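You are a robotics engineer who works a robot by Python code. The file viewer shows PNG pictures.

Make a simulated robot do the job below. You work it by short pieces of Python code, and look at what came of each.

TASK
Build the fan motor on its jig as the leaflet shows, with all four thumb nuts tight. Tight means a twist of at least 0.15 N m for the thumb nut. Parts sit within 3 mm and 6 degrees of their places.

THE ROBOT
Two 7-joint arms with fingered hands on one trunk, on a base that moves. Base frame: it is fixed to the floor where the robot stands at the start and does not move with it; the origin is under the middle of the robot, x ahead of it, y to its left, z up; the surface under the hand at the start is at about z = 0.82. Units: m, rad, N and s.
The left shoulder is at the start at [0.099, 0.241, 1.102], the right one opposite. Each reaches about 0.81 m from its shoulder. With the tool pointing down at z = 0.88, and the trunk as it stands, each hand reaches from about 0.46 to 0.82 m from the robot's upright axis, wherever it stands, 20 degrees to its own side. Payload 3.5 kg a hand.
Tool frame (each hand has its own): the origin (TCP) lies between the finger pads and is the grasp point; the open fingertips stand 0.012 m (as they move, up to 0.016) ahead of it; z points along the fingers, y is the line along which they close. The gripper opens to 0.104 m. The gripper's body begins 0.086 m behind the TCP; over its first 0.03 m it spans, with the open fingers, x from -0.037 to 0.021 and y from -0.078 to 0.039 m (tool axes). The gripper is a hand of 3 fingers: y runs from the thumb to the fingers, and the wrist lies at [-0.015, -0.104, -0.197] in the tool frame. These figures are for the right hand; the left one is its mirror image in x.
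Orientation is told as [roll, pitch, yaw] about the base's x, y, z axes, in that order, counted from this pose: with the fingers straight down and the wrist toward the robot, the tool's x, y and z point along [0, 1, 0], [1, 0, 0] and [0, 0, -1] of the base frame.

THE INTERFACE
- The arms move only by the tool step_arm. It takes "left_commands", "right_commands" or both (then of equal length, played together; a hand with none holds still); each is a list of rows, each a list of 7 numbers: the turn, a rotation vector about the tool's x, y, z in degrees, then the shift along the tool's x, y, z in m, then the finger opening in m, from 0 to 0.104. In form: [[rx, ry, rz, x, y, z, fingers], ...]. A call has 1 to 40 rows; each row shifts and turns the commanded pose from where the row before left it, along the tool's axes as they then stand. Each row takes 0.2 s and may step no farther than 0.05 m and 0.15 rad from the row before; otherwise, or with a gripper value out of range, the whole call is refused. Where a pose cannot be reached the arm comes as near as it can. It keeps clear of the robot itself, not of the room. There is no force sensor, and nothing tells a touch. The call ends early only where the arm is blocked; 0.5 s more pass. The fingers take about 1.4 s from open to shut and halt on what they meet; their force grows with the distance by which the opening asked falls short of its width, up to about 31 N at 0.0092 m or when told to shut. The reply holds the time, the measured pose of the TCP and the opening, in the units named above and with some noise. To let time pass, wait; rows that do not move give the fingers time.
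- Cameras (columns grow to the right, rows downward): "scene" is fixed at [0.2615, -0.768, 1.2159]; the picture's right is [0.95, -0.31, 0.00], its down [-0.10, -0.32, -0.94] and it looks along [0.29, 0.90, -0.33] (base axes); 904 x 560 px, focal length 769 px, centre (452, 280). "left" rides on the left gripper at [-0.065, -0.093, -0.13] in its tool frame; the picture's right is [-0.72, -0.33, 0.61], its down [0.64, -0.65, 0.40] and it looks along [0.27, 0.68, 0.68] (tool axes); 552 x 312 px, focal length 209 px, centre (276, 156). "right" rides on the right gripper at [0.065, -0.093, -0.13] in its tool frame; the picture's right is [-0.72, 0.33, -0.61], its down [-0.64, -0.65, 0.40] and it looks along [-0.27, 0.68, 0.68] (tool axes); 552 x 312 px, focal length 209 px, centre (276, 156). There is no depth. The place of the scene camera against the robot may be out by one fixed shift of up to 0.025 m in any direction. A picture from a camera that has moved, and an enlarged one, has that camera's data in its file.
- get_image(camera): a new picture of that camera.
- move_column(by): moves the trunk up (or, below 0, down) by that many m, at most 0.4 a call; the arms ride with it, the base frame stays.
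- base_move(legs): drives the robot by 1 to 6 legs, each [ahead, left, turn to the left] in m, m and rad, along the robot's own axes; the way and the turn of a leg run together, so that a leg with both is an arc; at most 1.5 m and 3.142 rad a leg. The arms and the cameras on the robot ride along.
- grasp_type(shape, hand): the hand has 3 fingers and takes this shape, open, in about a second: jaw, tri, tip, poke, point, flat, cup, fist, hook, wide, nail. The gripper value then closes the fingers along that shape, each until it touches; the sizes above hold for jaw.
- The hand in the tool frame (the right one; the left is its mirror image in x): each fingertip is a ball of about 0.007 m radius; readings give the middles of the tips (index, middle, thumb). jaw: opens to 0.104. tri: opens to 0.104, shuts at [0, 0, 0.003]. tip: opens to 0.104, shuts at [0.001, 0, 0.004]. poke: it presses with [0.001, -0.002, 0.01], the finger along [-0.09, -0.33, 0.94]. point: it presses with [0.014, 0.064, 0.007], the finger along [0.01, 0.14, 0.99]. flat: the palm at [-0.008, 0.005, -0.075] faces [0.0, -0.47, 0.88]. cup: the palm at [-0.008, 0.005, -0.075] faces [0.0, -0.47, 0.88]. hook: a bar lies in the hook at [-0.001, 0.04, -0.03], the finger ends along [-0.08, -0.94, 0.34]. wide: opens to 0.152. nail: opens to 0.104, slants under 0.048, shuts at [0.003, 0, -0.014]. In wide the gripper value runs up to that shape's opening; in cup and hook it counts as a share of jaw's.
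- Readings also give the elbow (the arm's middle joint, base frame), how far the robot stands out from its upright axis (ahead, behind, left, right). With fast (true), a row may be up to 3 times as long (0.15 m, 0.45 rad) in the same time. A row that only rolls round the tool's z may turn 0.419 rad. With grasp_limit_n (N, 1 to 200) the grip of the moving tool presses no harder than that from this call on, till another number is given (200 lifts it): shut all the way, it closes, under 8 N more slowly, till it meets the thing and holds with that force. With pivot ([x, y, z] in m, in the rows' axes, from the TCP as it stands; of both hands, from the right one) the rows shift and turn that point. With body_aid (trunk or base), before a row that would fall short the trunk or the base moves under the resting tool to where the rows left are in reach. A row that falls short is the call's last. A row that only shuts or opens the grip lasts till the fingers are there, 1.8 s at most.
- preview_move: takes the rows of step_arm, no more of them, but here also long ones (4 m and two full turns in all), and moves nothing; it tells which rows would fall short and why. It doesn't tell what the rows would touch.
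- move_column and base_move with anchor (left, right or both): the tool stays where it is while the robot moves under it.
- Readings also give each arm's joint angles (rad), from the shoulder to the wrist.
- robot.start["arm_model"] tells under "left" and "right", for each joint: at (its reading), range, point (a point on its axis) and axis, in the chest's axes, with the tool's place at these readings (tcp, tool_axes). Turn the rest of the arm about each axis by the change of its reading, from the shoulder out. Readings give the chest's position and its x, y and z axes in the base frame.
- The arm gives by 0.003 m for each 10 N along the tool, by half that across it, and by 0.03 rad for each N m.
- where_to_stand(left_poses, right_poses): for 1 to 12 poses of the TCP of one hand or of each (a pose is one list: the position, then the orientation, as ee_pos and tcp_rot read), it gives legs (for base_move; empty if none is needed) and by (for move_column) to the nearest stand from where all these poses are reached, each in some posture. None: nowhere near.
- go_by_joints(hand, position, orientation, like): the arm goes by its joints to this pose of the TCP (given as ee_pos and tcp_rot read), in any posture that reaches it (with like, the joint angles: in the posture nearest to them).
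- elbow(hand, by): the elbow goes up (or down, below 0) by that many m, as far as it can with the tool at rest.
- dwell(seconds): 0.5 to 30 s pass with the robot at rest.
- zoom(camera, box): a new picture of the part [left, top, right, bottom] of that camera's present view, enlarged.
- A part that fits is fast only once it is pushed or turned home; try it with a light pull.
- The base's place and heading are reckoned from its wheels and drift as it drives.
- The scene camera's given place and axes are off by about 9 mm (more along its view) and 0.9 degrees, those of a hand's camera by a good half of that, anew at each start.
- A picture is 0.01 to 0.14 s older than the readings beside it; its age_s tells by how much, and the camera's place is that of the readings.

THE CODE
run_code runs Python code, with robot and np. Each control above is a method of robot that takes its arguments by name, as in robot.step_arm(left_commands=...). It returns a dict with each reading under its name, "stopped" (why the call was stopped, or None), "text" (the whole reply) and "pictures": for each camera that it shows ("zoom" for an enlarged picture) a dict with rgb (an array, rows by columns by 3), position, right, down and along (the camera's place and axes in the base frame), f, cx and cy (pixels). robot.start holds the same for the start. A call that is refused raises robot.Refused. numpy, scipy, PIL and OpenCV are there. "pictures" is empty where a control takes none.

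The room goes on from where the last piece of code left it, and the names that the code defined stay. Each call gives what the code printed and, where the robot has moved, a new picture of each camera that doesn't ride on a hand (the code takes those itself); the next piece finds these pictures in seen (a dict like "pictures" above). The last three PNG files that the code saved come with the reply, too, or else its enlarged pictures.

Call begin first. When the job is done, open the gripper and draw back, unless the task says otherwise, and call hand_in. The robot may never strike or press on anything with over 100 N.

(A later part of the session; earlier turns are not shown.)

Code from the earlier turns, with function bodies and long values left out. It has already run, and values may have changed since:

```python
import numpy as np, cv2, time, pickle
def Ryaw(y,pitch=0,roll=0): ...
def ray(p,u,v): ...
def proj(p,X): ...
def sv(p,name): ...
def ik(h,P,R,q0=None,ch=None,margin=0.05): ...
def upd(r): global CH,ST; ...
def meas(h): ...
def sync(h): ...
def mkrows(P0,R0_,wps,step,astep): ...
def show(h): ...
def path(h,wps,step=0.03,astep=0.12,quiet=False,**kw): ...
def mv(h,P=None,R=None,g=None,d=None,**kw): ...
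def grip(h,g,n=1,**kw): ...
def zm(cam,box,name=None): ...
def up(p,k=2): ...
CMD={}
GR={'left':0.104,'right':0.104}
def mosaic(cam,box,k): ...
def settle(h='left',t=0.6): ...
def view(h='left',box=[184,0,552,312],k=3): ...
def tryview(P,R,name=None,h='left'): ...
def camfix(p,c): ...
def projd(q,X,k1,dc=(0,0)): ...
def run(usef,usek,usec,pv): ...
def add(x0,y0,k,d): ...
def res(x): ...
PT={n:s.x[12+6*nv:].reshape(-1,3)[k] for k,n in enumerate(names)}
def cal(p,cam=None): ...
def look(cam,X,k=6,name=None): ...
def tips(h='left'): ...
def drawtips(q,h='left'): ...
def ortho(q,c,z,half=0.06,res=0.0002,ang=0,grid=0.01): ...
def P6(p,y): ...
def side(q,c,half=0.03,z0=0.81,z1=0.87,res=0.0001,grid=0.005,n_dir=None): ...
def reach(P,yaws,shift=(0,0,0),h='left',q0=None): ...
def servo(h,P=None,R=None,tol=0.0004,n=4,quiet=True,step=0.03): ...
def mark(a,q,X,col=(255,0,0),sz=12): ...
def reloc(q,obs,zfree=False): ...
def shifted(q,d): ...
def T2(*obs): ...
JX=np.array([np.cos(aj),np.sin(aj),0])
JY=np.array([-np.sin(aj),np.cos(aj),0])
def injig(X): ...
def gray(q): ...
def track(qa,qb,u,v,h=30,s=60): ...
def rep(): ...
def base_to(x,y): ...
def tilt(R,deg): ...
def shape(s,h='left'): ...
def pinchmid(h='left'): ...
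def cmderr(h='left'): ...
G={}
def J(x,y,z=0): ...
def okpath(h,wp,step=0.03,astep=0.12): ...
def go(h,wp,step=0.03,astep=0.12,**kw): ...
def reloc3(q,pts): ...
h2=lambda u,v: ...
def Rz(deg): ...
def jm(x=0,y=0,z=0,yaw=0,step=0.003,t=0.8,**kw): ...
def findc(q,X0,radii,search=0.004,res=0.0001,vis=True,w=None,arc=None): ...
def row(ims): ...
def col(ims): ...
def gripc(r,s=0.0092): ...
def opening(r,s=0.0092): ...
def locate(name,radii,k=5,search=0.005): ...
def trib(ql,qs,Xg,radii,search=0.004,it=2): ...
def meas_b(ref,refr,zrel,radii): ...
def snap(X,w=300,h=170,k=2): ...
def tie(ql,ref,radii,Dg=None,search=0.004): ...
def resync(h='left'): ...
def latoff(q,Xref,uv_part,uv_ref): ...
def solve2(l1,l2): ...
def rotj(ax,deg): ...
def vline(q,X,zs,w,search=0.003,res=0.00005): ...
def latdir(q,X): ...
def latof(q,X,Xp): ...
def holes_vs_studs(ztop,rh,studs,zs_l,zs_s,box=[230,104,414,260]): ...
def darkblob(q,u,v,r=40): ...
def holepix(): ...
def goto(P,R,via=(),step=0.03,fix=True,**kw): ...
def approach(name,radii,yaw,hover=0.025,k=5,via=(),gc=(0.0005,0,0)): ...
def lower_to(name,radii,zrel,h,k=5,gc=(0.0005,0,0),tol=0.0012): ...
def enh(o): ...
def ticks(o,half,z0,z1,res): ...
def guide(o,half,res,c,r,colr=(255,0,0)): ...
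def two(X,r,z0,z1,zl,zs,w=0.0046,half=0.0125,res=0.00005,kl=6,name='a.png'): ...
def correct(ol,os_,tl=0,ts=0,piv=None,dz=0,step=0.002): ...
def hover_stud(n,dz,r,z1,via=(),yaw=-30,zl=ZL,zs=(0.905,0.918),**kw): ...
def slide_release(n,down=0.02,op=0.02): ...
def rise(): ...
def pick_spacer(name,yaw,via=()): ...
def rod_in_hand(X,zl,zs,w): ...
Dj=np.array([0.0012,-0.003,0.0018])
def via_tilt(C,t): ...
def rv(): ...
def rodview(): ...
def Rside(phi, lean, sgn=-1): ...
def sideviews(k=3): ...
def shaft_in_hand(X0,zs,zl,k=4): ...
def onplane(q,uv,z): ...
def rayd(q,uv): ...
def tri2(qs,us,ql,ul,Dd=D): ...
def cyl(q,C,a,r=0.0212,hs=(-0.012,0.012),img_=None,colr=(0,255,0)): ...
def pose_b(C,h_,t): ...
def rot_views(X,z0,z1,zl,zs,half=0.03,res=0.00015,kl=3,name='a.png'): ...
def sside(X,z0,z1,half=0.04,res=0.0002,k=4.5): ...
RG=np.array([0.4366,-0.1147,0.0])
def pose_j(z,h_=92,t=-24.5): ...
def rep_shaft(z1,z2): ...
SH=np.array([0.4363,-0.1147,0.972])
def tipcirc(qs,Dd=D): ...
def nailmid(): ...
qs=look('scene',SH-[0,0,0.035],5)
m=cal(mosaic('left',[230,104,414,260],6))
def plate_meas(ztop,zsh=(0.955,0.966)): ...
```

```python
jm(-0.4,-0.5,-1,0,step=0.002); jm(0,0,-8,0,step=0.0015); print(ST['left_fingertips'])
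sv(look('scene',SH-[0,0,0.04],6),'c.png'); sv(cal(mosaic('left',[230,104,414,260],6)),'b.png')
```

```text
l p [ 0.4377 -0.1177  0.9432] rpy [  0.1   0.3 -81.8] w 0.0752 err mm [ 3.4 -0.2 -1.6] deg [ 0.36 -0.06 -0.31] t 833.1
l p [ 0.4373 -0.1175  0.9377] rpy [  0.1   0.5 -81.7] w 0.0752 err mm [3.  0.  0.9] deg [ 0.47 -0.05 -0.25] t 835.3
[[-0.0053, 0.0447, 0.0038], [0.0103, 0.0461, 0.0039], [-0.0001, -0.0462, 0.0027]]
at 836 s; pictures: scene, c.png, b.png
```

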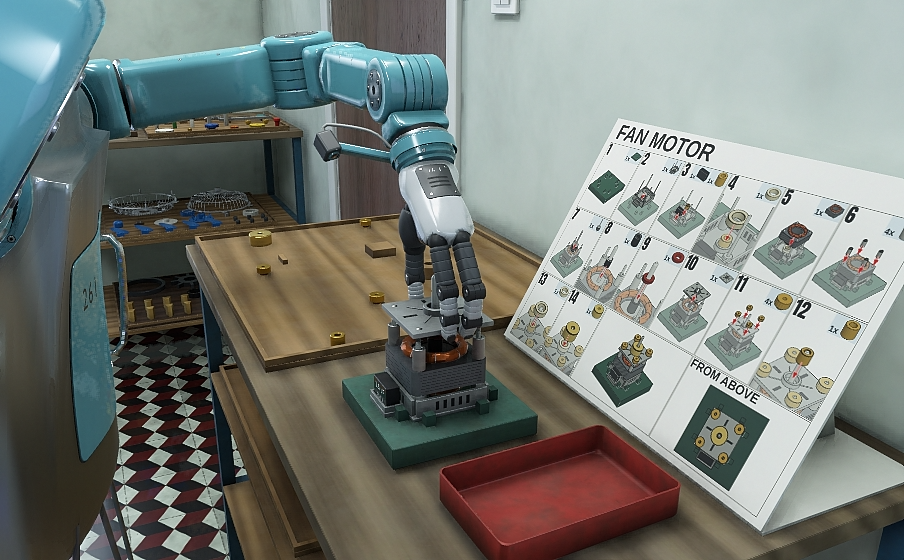

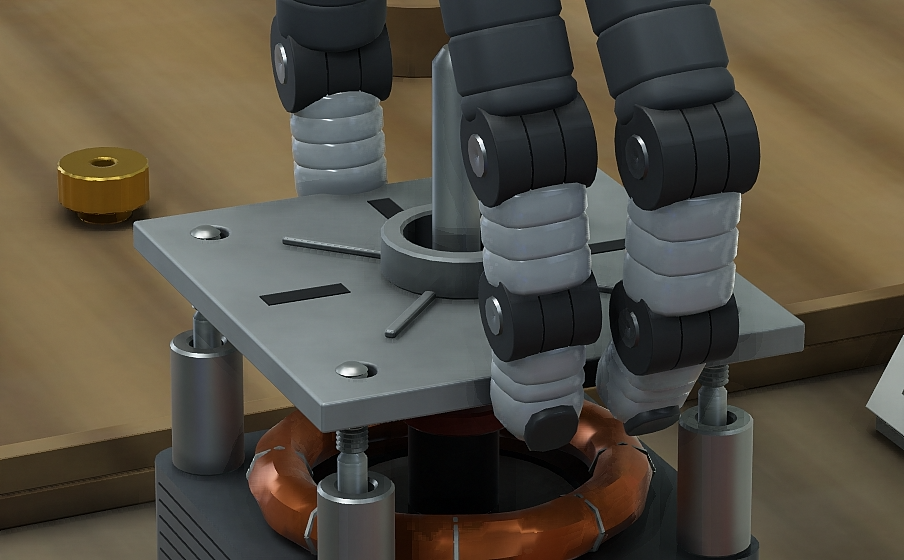

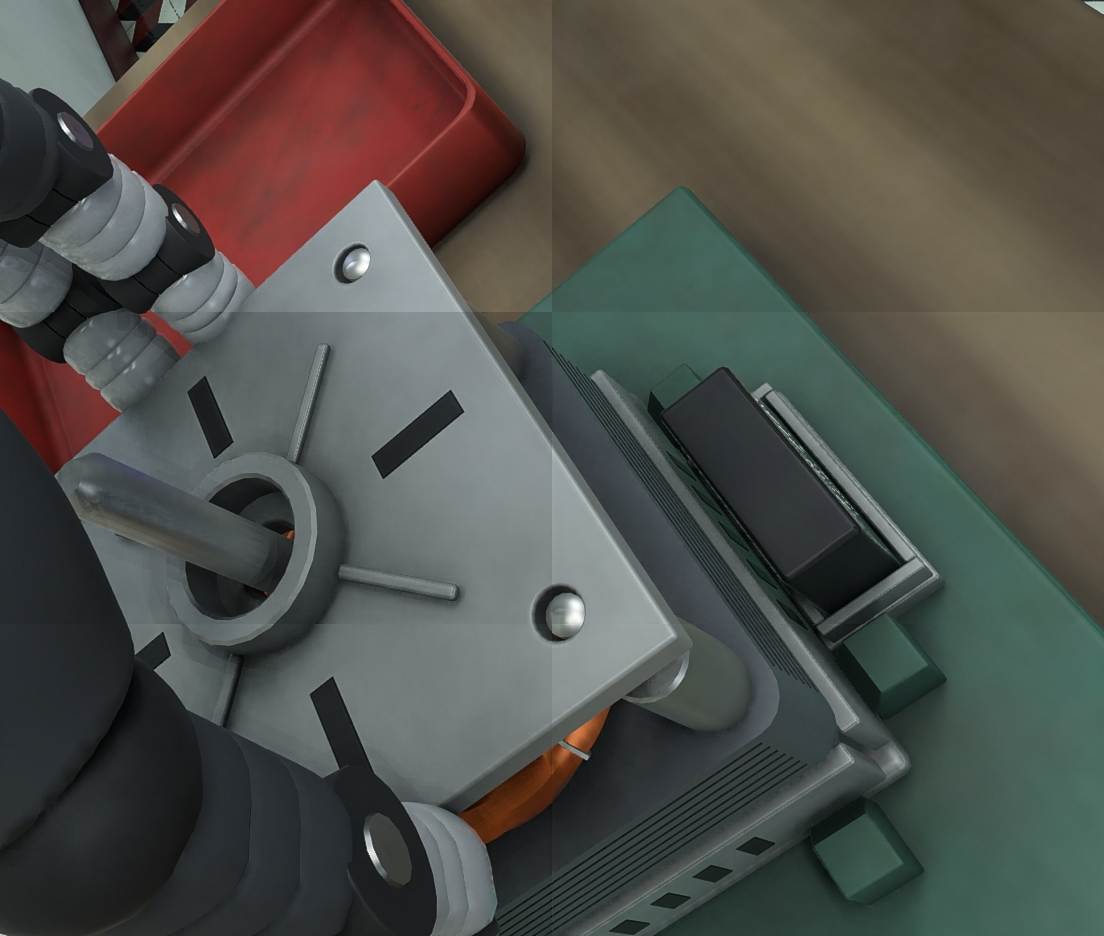

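```python
jm(-0.7,0,-7,0,step=0.002,t=0.5); jm(0,0,-7.5,0,step=0.002); print(ST['left_fingertips'])
a=look('scene',SH-[0,0,0.05],6)
grip('left',0.098); settle(); b=look('scene',SH-[0,0,0.05],6)
sv(a,'a.png'); sv(b,'b.png')
```

```text
l p [ 0.4382 -0.117   0.929 ] rpy [  0.    0.5 -81.7] w 0.0752 err mm [ 4.5  0.6 -0.8] deg [ 0.45  0.07 -0.25] t 837.2
l p [ 0.4367 -0.1177  0.9226] rpy [  0.1   0.3 -81.6] w 0.0752 err mm [ 3.  -0.1  0.3] deg [ 0.3  -0.07 -0.2 ] t 838.7
[[-0.0053, 0.0447, 0.0038], [0.0103, 0.0461, 0.0039], [-0.0001, -0.0462, 0.0027]]
at 841 s; pictures: scene, a.png, b.png
```

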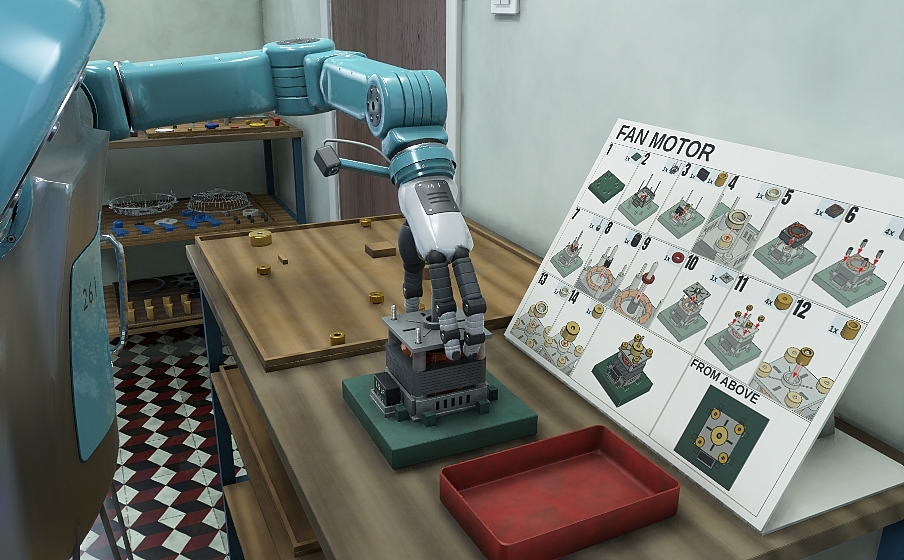

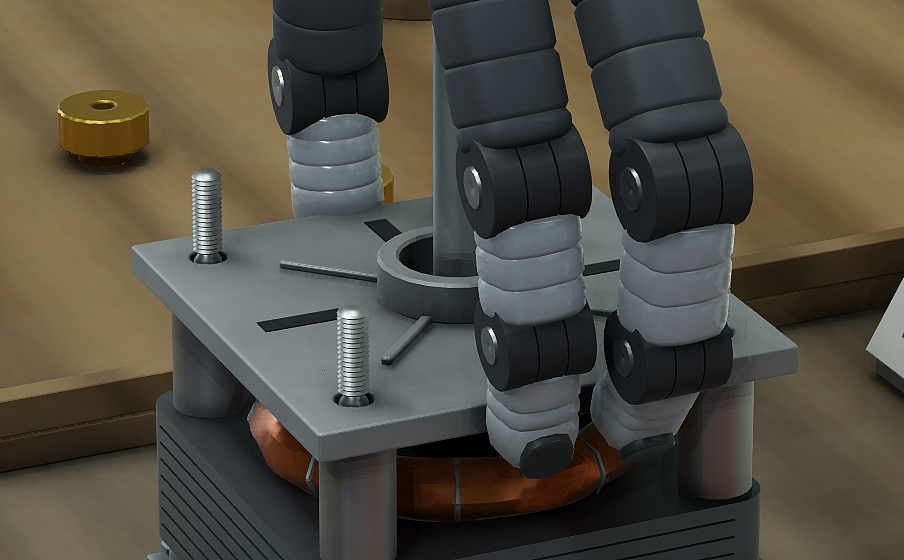

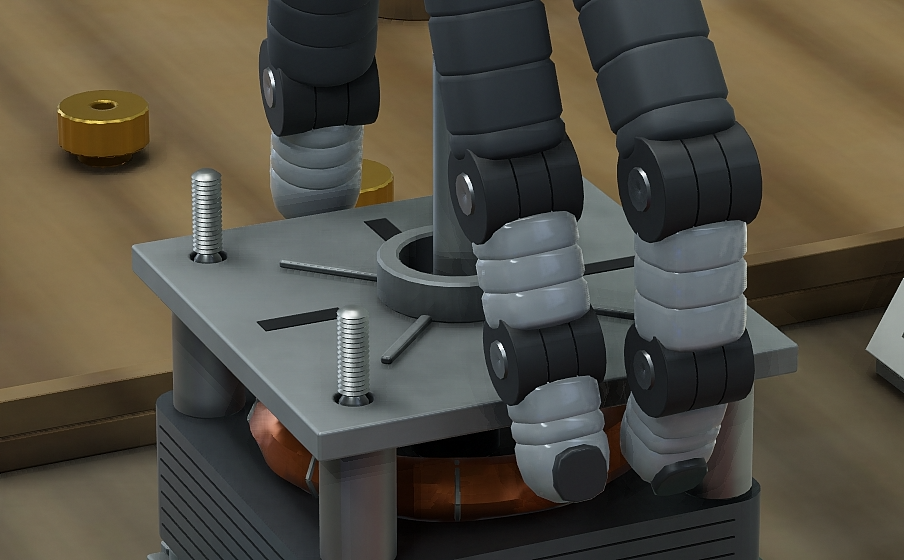

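```python
mv('left',d=[0,0,0.09],step=0.012,quiet=True); go('left',[([0.46,0.0,1.02],-50),([0.48,0.12,0.95],-30)],quiet=True); shape('tri'); grip('left',0.036)
qs=look('scene',SH-[0,0,0.045],6); sv(qs,'a.png')
for n in 'ABCD':
    X,a=findc(qs,np.r_[G['t'+n][:2],0.9192],[0.0034],0.003); print(n,np.round((X-G['t'+n])*1000,1))
CH=(np.array(ST['chest position']),np.array(ST['chest axes']).T)
def yawrange(h,P,q0,y0):
    out=[]
    for sg in (-1,1):
        q=q0; y=y0
        while abs(y-y0)<200:
            q2,e=ik(h,np.array(P),Ryaw(y+5*sg),q0=q,margin=0.05)
            if e>0.001: break
            q=q2; y+=5*sg
        out.append((y,np.round(q,2)))
    return out
for n in 'ABCD':
    P=G['t'+n]+Dj+[0,0,0.005]
    q,e=ik('left',P,Ryaw(-50),q0=[1.7,0.4,-1.3,1.7,1.3,-1.7,0.0]); print(n,'left',e<1e-3,yawrange('left',P,q,-50))
    q,e=ik('right',P,Ryaw(30),q0=[1.6,1.0,-1.2,1.9,-1.5,1.5,-0.5]); print(n,'right',e<1e-3,np.round(q,2),yawrange('right',P,q,30))
print(robot.start['arm_model']['right'])
```

```text
A [  0.3   0.9 -15.4]
B [  0.8   0.5 -14.9]
C [  1.    0.8 -14.7]
D [  0.5   1.4 -15.5]
A left True [(-195, array([ 1.98, -0.32, -1.78,  0.76,  2.37, -1.96, -2.26])), (70, array([ 2.15, -0.35, -1.79,  1.3 ,  1.76, -1.96,  2.77]))]
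A right True [ 1.86  0.71 -1.48  2.35 -2.03  1.36 -1.97] [(-170, array([ 2.12,  0.19, -1.92,  1.39, -0.68,  1.76,  0.92])), (65, array([ 1.81,  0.81, -1.44,  2.2 , -1.66,  1.06, -2.84]))]
B left True [(-155, array([ 1.68, -0.35, -1.09,  0.73,  1.77, -1.86, -1.53])), (30, array([ 1.95, -0.35, -1.57,  1.41,  1.21, -1.95,  2.19]))]
B right True [ 1.78  0.94 -1.39  2.39 -1.98  1.31 -2.17] [(-170, array([ 2.14,  0.35, -1.95,  1.47, -0.74,  1.79,  0.85])), (60, array([ 1.73,  1.  , -1.35,  2.23, -1.62,  1.09, -2.93]))]
C left True [(-135, array([ 1.73, -0.35, -1.03,  0.49,  1.7 , -1.74, -1.46])), (30, array([ 1.82, -0.34, -1.46,  1.22,  0.95, -1.96,  1.93]))]
C right True [ 1.8   0.84 -1.43  2.14 -1.96  1.23 -2.31] [(-170, array([ 2.12,  0.16, -2.08,  1.06, -0.7 ,  1.9 ,  0.61])), (55, array([ 1.75,  0.88, -1.39,  2.  , -1.65,  1.08, -2.95]))]
D left True [(-165, array([ 1.88, -0.35, -1.63,  0.36,  2.25, -1.96, -2.05])), (70, array([ 2.09, -0.35, -1.81,  1.08,  1.62, -1.96,  2.54]))]
D right True [ 1.86  0.65 -1.51  2.11 -2.01  1.26 -2.13] [(-170, array([ 2.12, -0.02, -2.11,  0.95, -0.59,  1.88,  0.65])), (60, array([ 1.81,  0.71, -1.45,  1.97, -1.66,  1.05, -2.89]))]
{'at': [2.19824, 0.26773, -1.14878, 1.75406, -1.74952, 1.95669, -1.74009], 'range': [[-1.15192, 2.96706], [-0.40143, 2.56563], [-2.56563, 2.56563], [0.03491, 2.51327], [-2.86234, 2.86234], [-2.00713, 2.00713], [-3.00197, 3.00197]], 'point': [[0.02, -0.1735, 0.0], [0.02, -0.2405, 0.0], [0.0906, -0.2645, 0.0512], [0.2542, -0.295, 0.1843], [0.2594, -0.2165, 0.2351], [0.224, -0.0436, 0.3036], [0.266, -0.0436, 0.2681]], 'axis': [[0.0, -1.0, 0.0], [0.587, 0.0, -0.8096], [0.7807, -0.2645, 0.5661], [-0.6232, -0.395, 0.675], [-0.1866, 0.9133, 0.3621], [-0.6365, 0.1684, -0.7527], [0.7636, 0.0, -0.6457]], 'slides': [False,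 False, False, False, False, False, False], 'tcp': [0.3695, -0.0285, 0.1344], 'tool_axes': [[-0.0001, 1.0, -0.0001], [0.9752, 0.0001, 0.2212], [0.2212, 0.0, -0.9752]]}
at 849 s; pictures: scene, a.png
```

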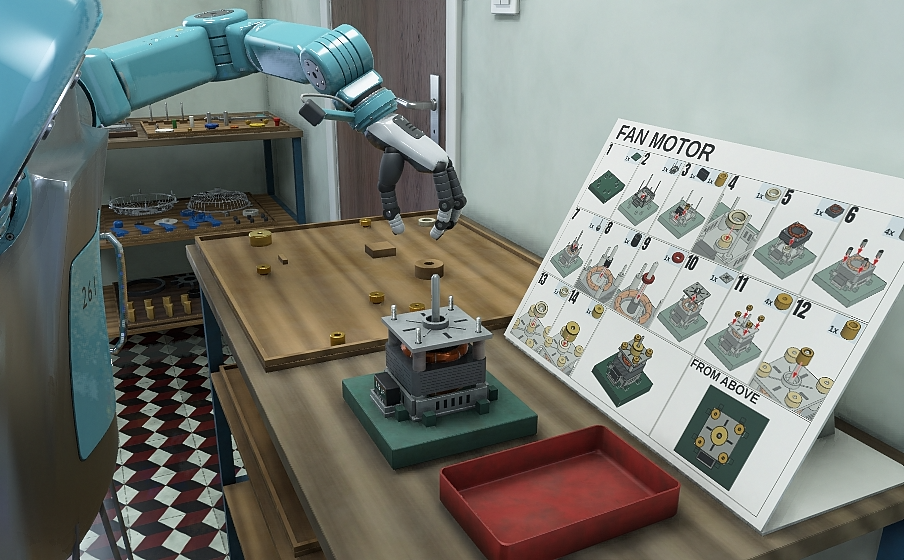

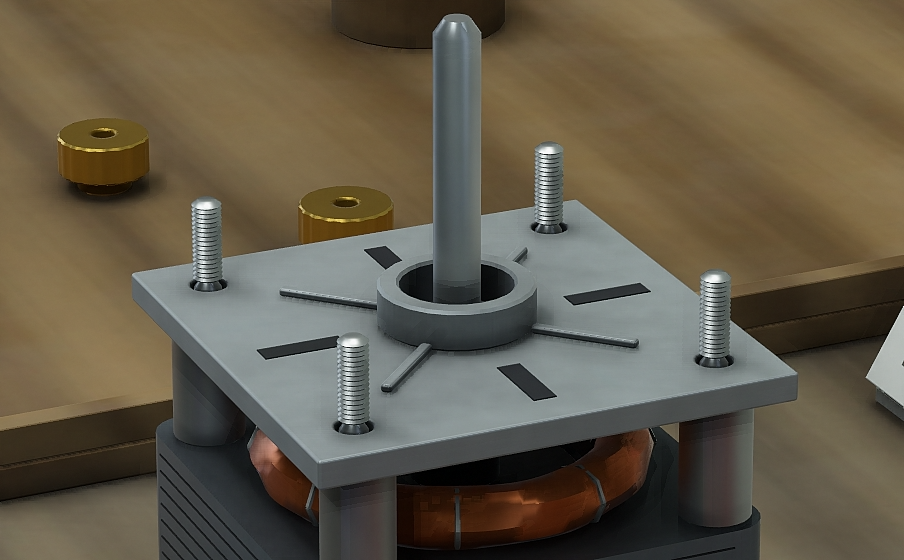

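```python
def pick_nut(name,yaw,via=(),f=9):
    grip('left',0.036); gc=(0.0003,-0.001,0)
    a,h=approach(name,[0.0098,0.0026],yaw,hover=0.022,via=via,gc=gc)
    b=lower_to(name,[0.0098,0.0026],0.0003,h,gc=gc,tol=0.001)
    grip('left',0.0,grasp_limit_n=f); settle(); show('left'); print(ST['left_fingertips'])
    mv('left',d=[0,0,0.02],step=0.005,quiet=True); settle(t=0.5); print(ST['left_fingertips'])
    c=snap(PT[name]+[0,0,0.015],240,156); sv(row([b,c]),'b.png')
pick_nut('nB',-30)
```

```text
l p [0.482  0.1318 0.9049] rpy [  0.1   0.1 -30. ] w 0.0371 err mm [-3.6 -1.   1.7] deg [ 0.16  0.04 -0.02] t 850.7
l p [0.486  0.1329 0.8625] rpy [  0.2   0.2 -30.1] w 0.0371 err mm [ 1.6  1.5 -3.1] deg [ 0.26  0.11 -0.08] t 853.4
part-grip mm [  0.4   0.3 -21.3] D [ 2.4 -2.8  1.8]
at grip: part-grip mm [-1.2  0.8 -0.5] D [ 0.3 -2.3  1.8]
l p [0.4855 0.133  0.8418] rpy [  0.2   0.2 -30.1] w 0.012 err mm [ 1.6  0.6 -2.8] deg [ 0.26  0.11 -0.08] t 858.7
[[-0.0088, 0.0108, 0.0035], [0.0089, 0.0125, 0.0046], [0.0002, -0.0169, 0.0031]]
[[-0.0088, 0.0108, 0.0035], [0.0089, 0.0125, 0.0046], [0.0002, -0.0169, 0.0031]]
at 860 s; pictures: scene, b.png
```

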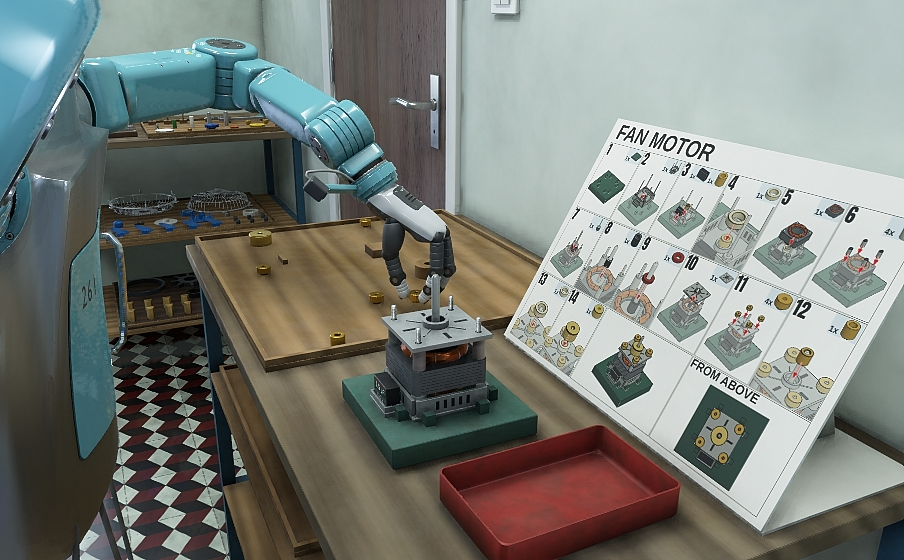

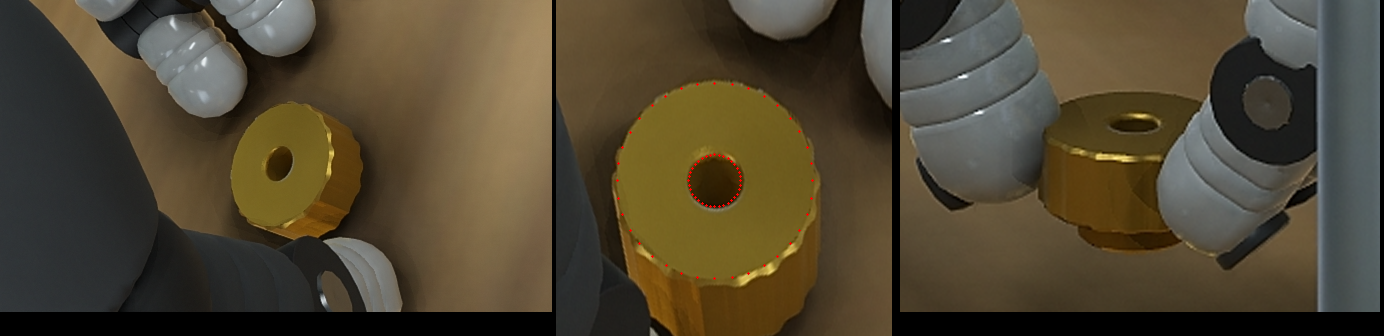

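```python
gn=np.array([0.0003,-0.001,0])
def hover_nut(n,yaw,via=(),zl=(0.921,0.929),zs=(0.922,0.932)):
    Rn=Ryaw(yaw); T=G['t'+n]+Dj-Rn@gn
    goto(np.r_[T[:2],0.975],Rn,via=list(via)+[(np.r_[T[:2],1.005],yaw)],step=0.025,fix=False)
    goto(np.r_[T[:2],0.9535],Rn,step=0.008); print(ST['left_fingertips'])
    two(G['t'+n],0.0105,0.925,0.96,zl,zs,w=0.0048)
hover_nut('B',-30,via=[([0.47,0.10,0.96],-30),([0.44,0.0,1.01],-30)])
```

```text
l p [ 0.4126 -0.1536  0.9748] rpy [  0.1   0.2 -30. ] w 0.0121 err mm [ 0.7 -0.6 -0.2] deg [ 0.19  0.09 -0.02] t 865.2
l p [ 0.4127 -0.1531  0.953 ] rpy [  0.1   0.2 -30. ] w 0.0121 err mm [ 0.8 -0.1 -0.5] deg [ 0.19  0.09 -0.02] t 866.7
[[-0.0088, 0.0108, 0.0035], [0.0089, 0.0125, 0.0046], [0.0002, -0.0169, 0.0031]]
l rod at 0.43; s rod at 0.68; axis at px 250.0 and 754.0000000000001  mm/px 0.05
at 867 s; pictures: scene, a.png
```

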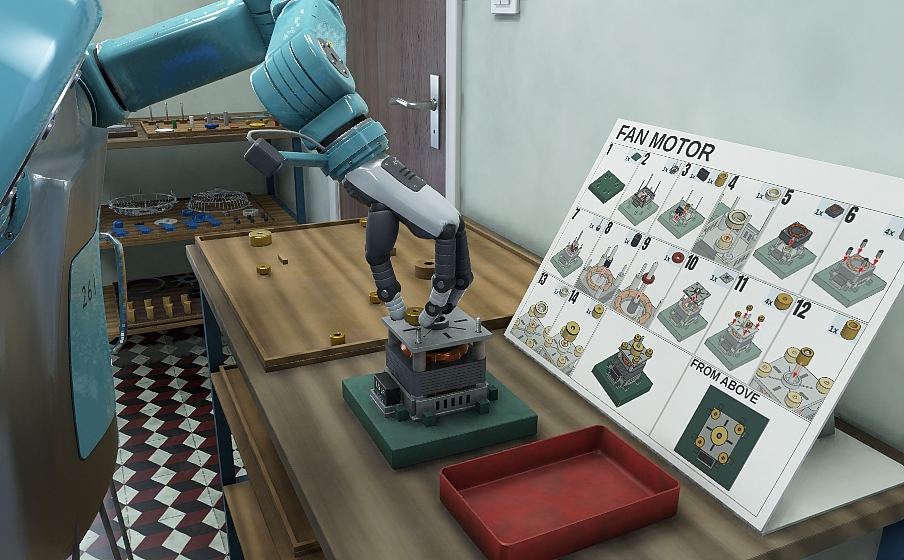

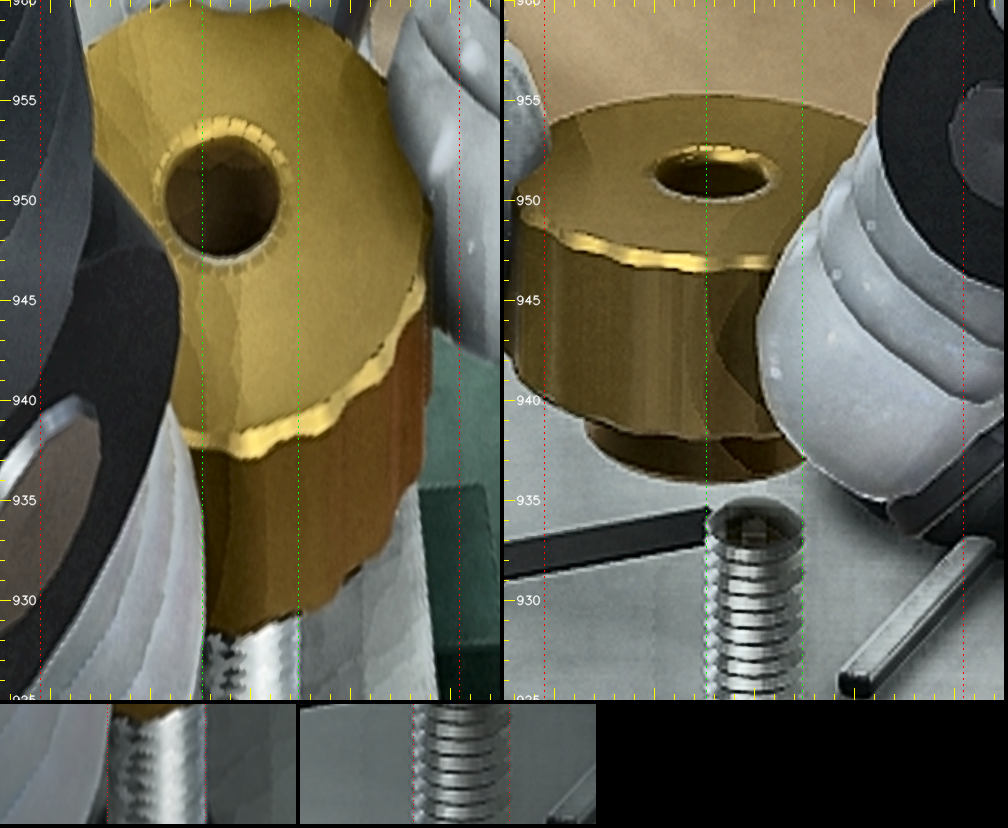

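```python
correct(-1.4,-2.3,0,1.5,piv=0.0135,dz=-1.5)
two(G['tB'],0.0105,0.922,0.957,(0.920,0.926),(0.922,0.93),w=0.0048)
```

```text
move mm [ 1.68 -1.26 -1.51] tilt [1.6 0.1]
l p [ 0.4128 -0.1534  0.9527] rpy [  0.9  -1.1 -30.1] w 0.0121 err mm [-0.8  0.9  0.7] deg [ 0.12  0.18 -0.13] t 867.3
l rod at 0.73; s rod at 0.92; axis at px 250.0 and 754.0000000000001  mm/px 0.05
at 868 s; pictures: scene, a.png
```

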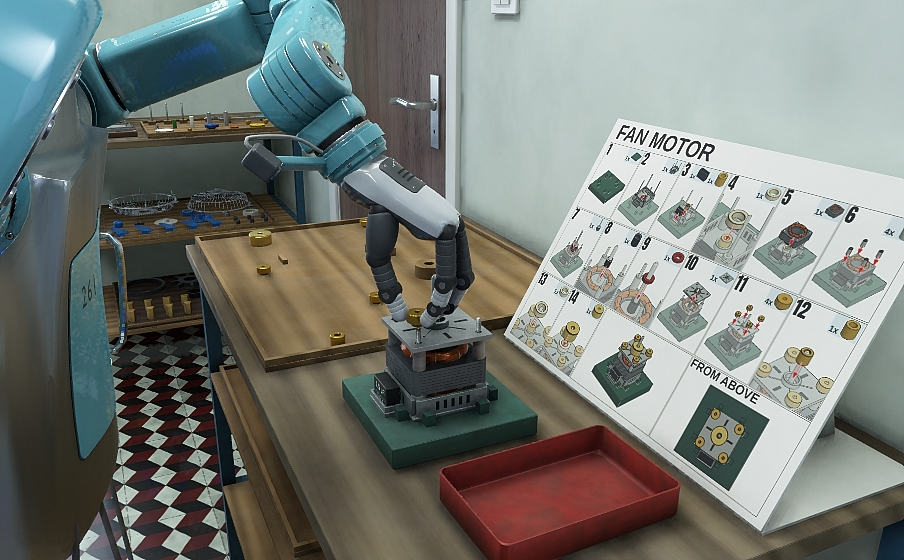

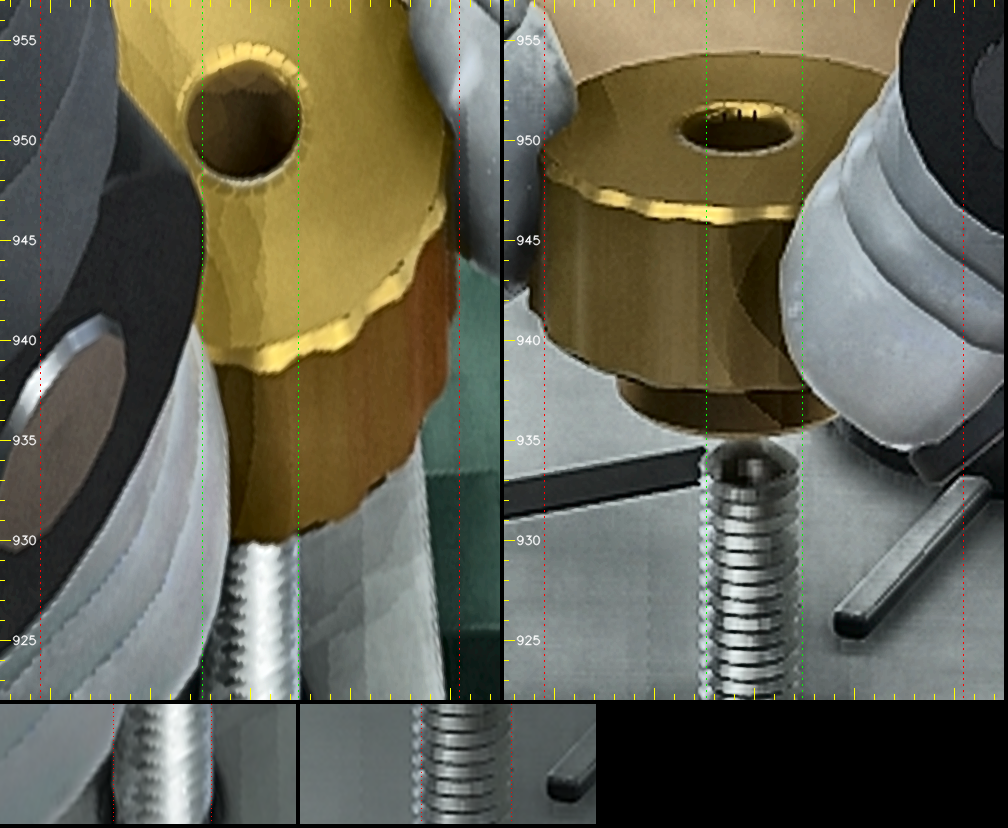

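```python
correct(-0.2,-0.6,0,0,dz=-1.5); mv('left',d=[0,0,-0.004],step=0.0015); settle()
print(ST['left_fingertips'])
two(G['tB'],0.0105,0.92,0.955,(0.920,0.924),(0.921,0.928),w=0.0048)
```

```text
move mm [ 0.58 -0.15 -1.5 ] tilt [ 0. -0.]
l p [ 0.4138 -0.1545  0.9516] rpy [  0.9  -1.1 -30.1] w 0.0129 err mm [-0.4 -0.1  1.1] deg [ 0.12  0.18 -0.13] t 868.5
l p [ 0.4141 -0.1537  0.9484] rpy [  0.9  -1.1 -30.1] w 0.0129 err mm [-0.1  0.7  1.9] deg [ 0.12  0.18 -0.13] t 870.1
[[-0.009, 0.0105, 0.0053], [0.0096, 0.0106, 0.0041], [-0.0003, -0.0186, 0.0031]]
l rod at 0.62; s rod at 0.73; axis at px 250.0 and 754.0000000000001  mm/px 0.05
at 871 s; pictures: scene, a.png
```

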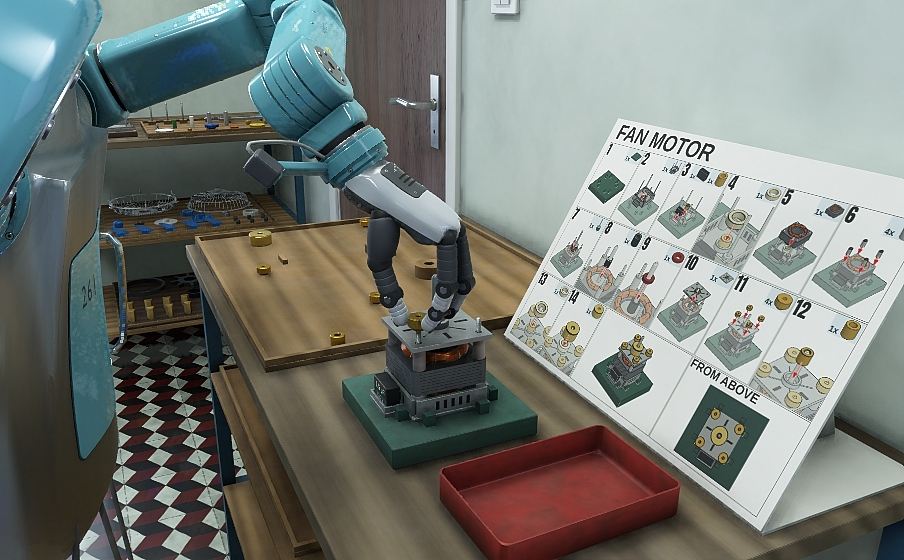

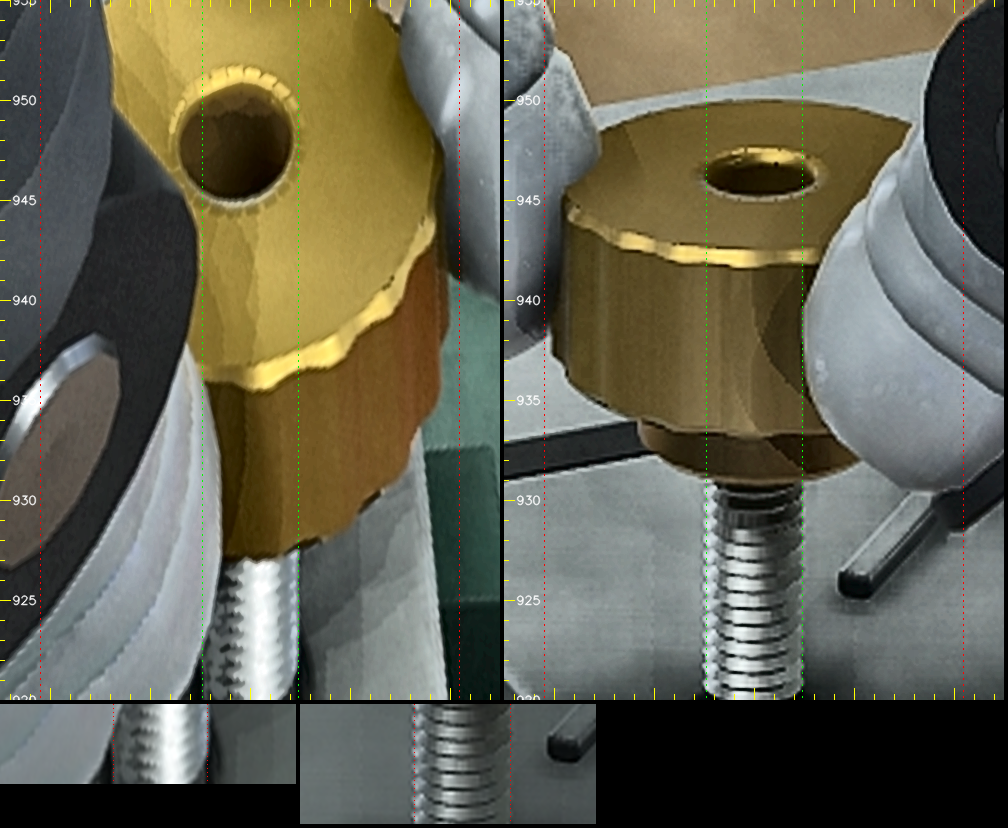

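```python
def nut_top(n,qs=None,z0=None):
    """height of the nut's top from its hole in the scene picture"""
    T=STUD[n]; qs=qs or look('scene',np.r_[T[:2],0.935],6); best=None
    d=T[:2]-qs['position'][:2]; d/=np.linalg.norm(d)
    X,a=findc(qs,np.r_[T[:2],z0],[0.0028],0.009)
    o,r=ray(qs,*proj(qs,X)); t=np.linalg.norm(T[:2]-o[:2])/np.linalg.norm(r[:2])
    return o[2]+t*r[2],latof(qs,T,X),qs
STUD={n:G['t'+n]+np.array([0.0006,-0.0002,0]) for n in 'ABCD'}
correct(-0.4,0.2,0,0,dz=-1.5); print(nut_top('B',z0=0.9455)[:2],ST['left_fingertips'])
mv('left',d=[0,0,-0.0015],step=0.0015); settle(); print(nut_top('B',z0=0.9445)[:2],ST['left_fingertips'])
two(G['tB'],0.0105,0.92,0.955,(0.920,0.924),(0.921,0.927),w=0.0048)
```

```text
move mm [-0.32 -0.43 -1.5 ] tilt [ 0. -0.]
l p [ 0.4136 -0.1537  0.9471] rpy [  0.9  -1.1 -30.1] w 0.0136 err mm [-0.3  1.2  2.1] deg [ 0.12  0.18 -0.13] t 871.2
(np.float64(0.944767118647446), np.float64(0.0003543344910331107)) [[-0.0095, 0.0104, 0.0041], [0.0096, 0.0106, 0.0041], [0.0002, -0.0171, 0.0025]]
l p [ 0.4127 -0.1545  0.9448] rpy [  0.9  -1.1 -30.1] w 0.0129 err mm [-1.2  0.4  1.3] deg [ 0.12  0.18 -0.13] t 872.6
(np.float64(0.9432472986852173), np.float64(0.0003647196407318179)) [[-0.0095, 0.0104, 0.0041], [0.0096, 0.0106, 0.0041], [0.0002, -0.0171, 0.0025]]
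l rod at -1.72; s rod at 0.78; axis at px 250.0 and 754.0000000000001  mm/px 0.05
at 873 s; pictures: scene, a.png
```

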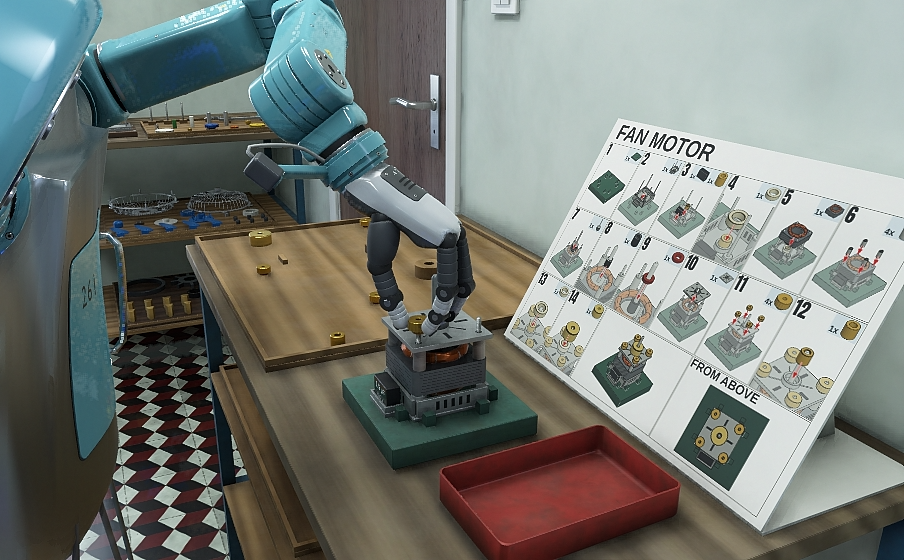

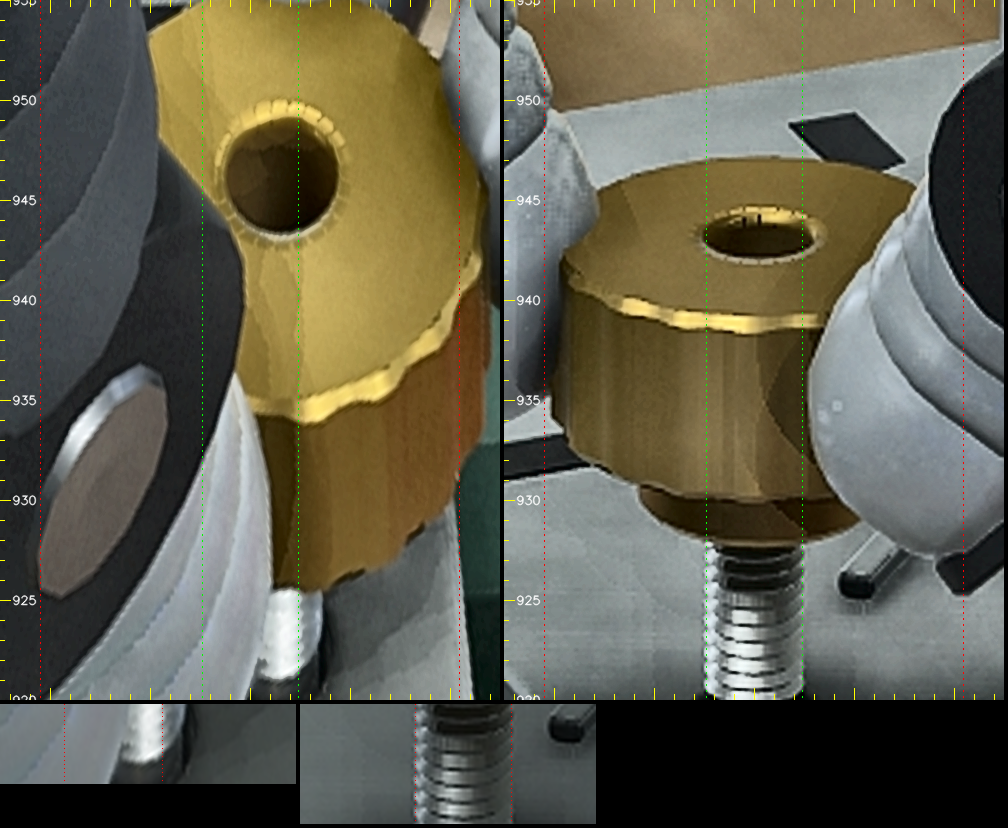

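```python
z=0.9432
for i in range(8):
    mv('left',d=[0,0,-0.0012],step=0.0015,quiet=True); settle(t=0.5)
    z2,l,qs=nut_top('B',z0=z-0.0005); print(round(z2,4),round(l*1000,2),np.round(meas('left')[0],4),ST['left_fingertips'])
    if z-z2<0.0003 and i>0 and zp-z<0.0005: break
    zp=z; z=z2
sv(qs,'a.png')
```

```text
0.9415 0.34 [ 0.4135 -0.1533  0.9432] [[-0.0095, 0.0104, 0.0041], [0.0096, 0.0106, 0.0041], [0.0002, -0.0171, 0.0025]]
0.94 0.38 [ 0.4141 -0.1537  0.9419] [[-0.0095, 0.0104, 0.0041], [0.0096, 0.0106, 0.0041], [0.0002, -0.0171, 0.0025]]
0.9393 0.34 [ 0.4131 -0.154   0.94  ] [[-0.0095, 0.0104, 0.0041], [0.0096, 0.0106, 0.0041], [0.0002, -0.0171, 0.0025]]
0.9381 0.4 [ 0.4139 -0.153   0.9395] [[-0.009, 0.0109, 0.0037], [0.0096, 0.0106, 0.0041], [0.0009, -0.0174, 0.0035]]
0.9365 0.68 [ 0.4128 -0.1533  0.9379] [[-0.0081, 0.0099, 0.0039], [0.0092, 0.0108, 0.0039], [-0.0001, -0.017, 0.0036]]
0.9355 0.42 [ 0.4138 -0.1527  0.9368] [[-0.0096, 0.0114, 0.0045], [0.0092, 0.0108, 0.0039], [-0.0016, -0.0164, 0.0027]]
0.9355 0.43 [ 0.4137 -0.1529  0.9364] [[-0.0096, 0.0114, 0.0045], [0.0092, 0.0108, 0.0039], [-0.0008, -0.0172, 0.0035]]
0.9355 0.43 [ 0.4141 -0.1544  0.9363] [[-0.0085, 0.0093, 0.0046], [0.0092, 0.0108, 0.0039], [-0.0008, -0.0172, 0.0035]]
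at 881 s; pictures: scene, a.png
```

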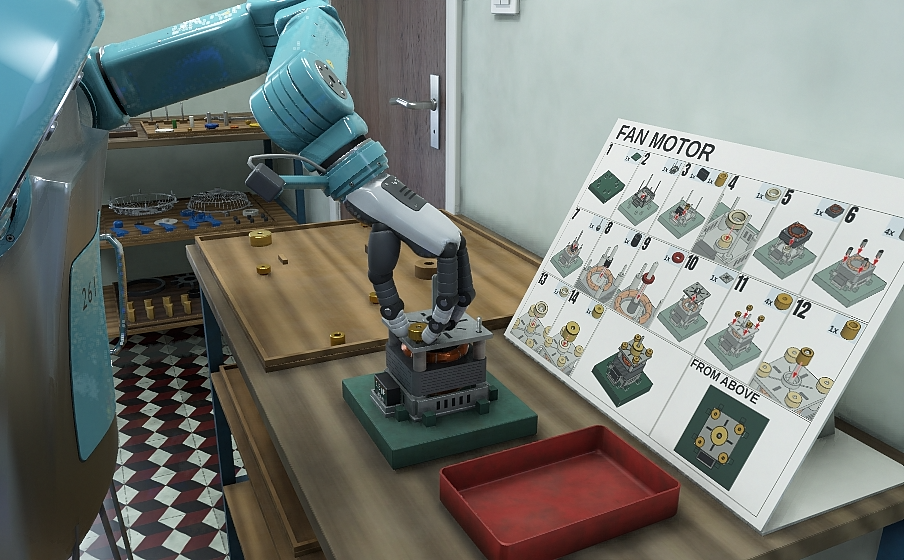

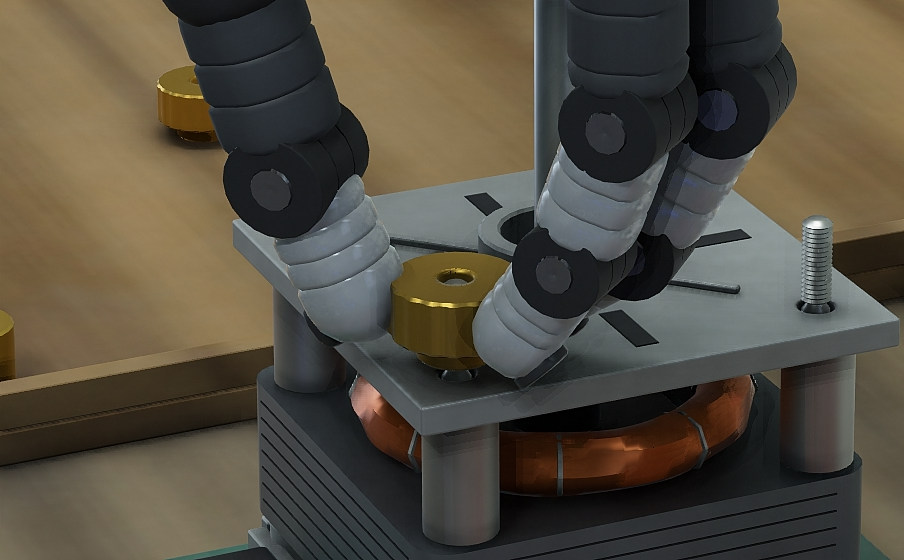

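```python
NA=CMD['left'][0]+CMD['left'][1]@gn; print(NA,meas('left')[0])
def yaw_now(): 
    R=CMD['left'][1]; return np.degrees(np.arctan2(R[1,1],R[0,1]))
def swing(y1,N,dz=0,astep=0.2,check=True):
    y0=yaw_now(); n=max(1,int(np.ceil(abs(np.radians(y1-y0))/astep))); wps=[]
    for i in range(1,n+1):
        R=Ryaw(y0+(y1-y0)*i/n); wps.append((N+[0,0,dz*i/n]-R@gn,R,GR['left']))
    rows,P,R=mkrows(*CMD['left'],wps,0.03,0.149)
    if check:
        t=robot.preview_move(left_commands=rows)['text']
        if 'every row' not in t: raise RuntimeError(t)
    return path('left',wps,step=0.03,astep=0.149,quiet=True)
grip('left',0.0,grasp_limit_n=12)
swing(-100,NA,astep=0.145); settle(t=0.5); show('left'); print(ST['left_fingertips'],ST['left_joint angles'])
qs=look('scene',np.r_[STUD['B'][:2],0.935],6); sv(qs,'a.png'); sv(up(look('left',meas('left')[0],4),2),'b.png')
```

```text
[ 0.4132 -0.1541  0.9339] [ 0.4141 -0.1544  0.9363]
l p [ 0.4138 -0.1549  0.9354] rpy [   0.1    0.3 -100.3] w 0.0132 err mm [1.1 0.1 1.5] deg [ 0.26 -0.16 -0.33] t 884.6
[[-0.0087, 0.0108, 0.0043], [0.0091, 0.0104, 0.0043], [-0.0008, -0.0172, 0.0035]] [1.834, 0.075, -1.513, 1.468, 1.848, -1.038, -0.415]
at 885 s; pictures: scene, a.png, b.png
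```

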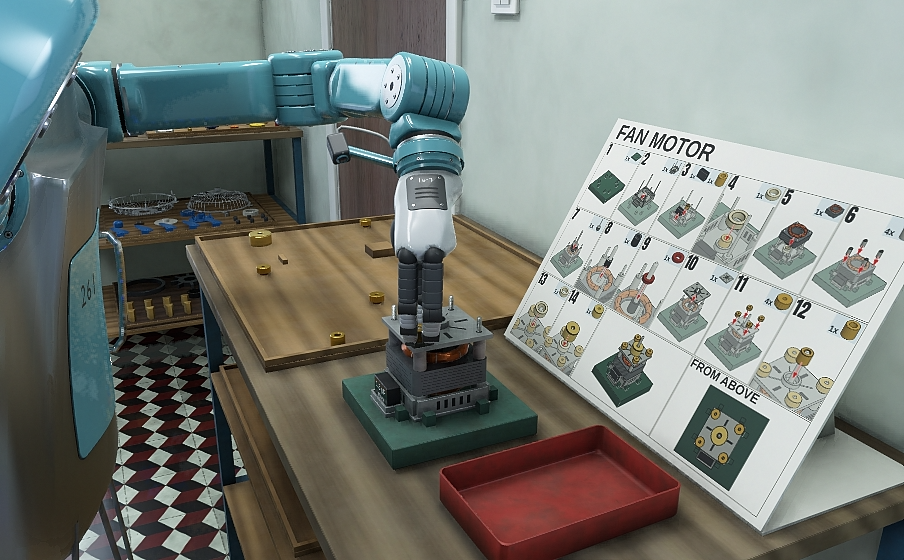

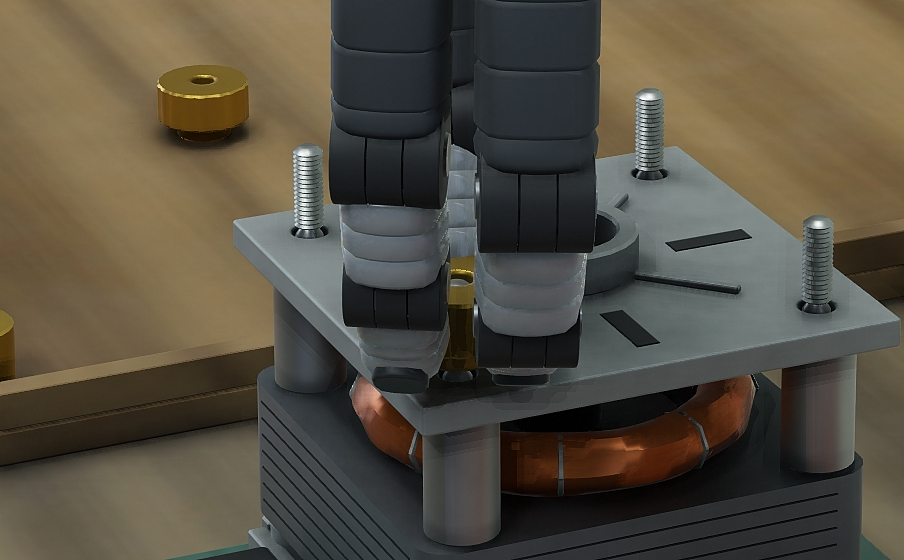

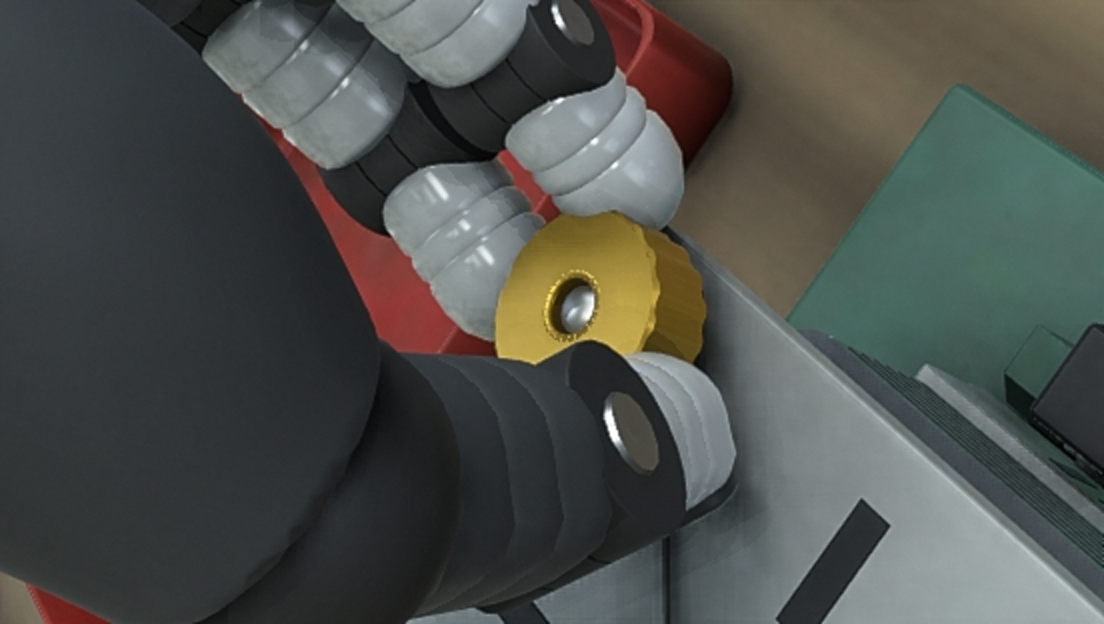

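```python
grip('left',0.029); NA[2]=0.9352
def back(n,y0,z0):
    swing(y0,NA,astep=0.145); settle(t=0.5); z,l,qs=nut_top(n,z0=z0)
    print('top',round(z,5),'lat',round(l*1000,2),'hand',np.round(meas('left')[0],4),end=' '); return z,qs
def stroke(y1,f=12):
    grip('left',0.0,grasp_limit_n=f); t0=ST['left_fingertips']
    swing(y1,NA,astep=0.145); settle(t=0.5); print('tips',np.round(np.array(t0)[:,:2].ravel()*1000,1),'->',np.round(np.array(ST['left_fingertips'])[:,:2].ravel()*1000,1),np.round(meas('left')[0],4))
z=0.9355; ims=[]
for i in range(2):
    z,qs=back('B',0,z); ims.append(qs['rgb'][150:450,250:650]); stroke(-100); grip('left',0.029)
z,qs=back('B',0,z); ims.append(qs['rgb'][150:450,250:650]); sv(row(ims),'a.png')
```

```text
top 0.93499 lat 0.62 hand [ 0.4138 -0.1525  0.9366] tips [ -8.8  10.2   8.7  12.8  -0.3 -18.6] -> [ -9.1   9.7   7.9  11.8  -0.9 -16.5] [ 0.4131 -0.1541  0.9356]
top 0.93473 lat 0.88 hand [ 0.4132 -0.1538  0.9373] tips [ -9.9   9.5   9.   14.3  -0.6 -18.6] -> [ -9.5  10.1   9.2  11.4   0.1 -16.4] [ 0.4134 -0.1545  0.9357]
top 0.93449 lat 0.98 hand [ 0.4154 -0.1528  0.9373]
at 909 s; pictures: scene, a.png
```

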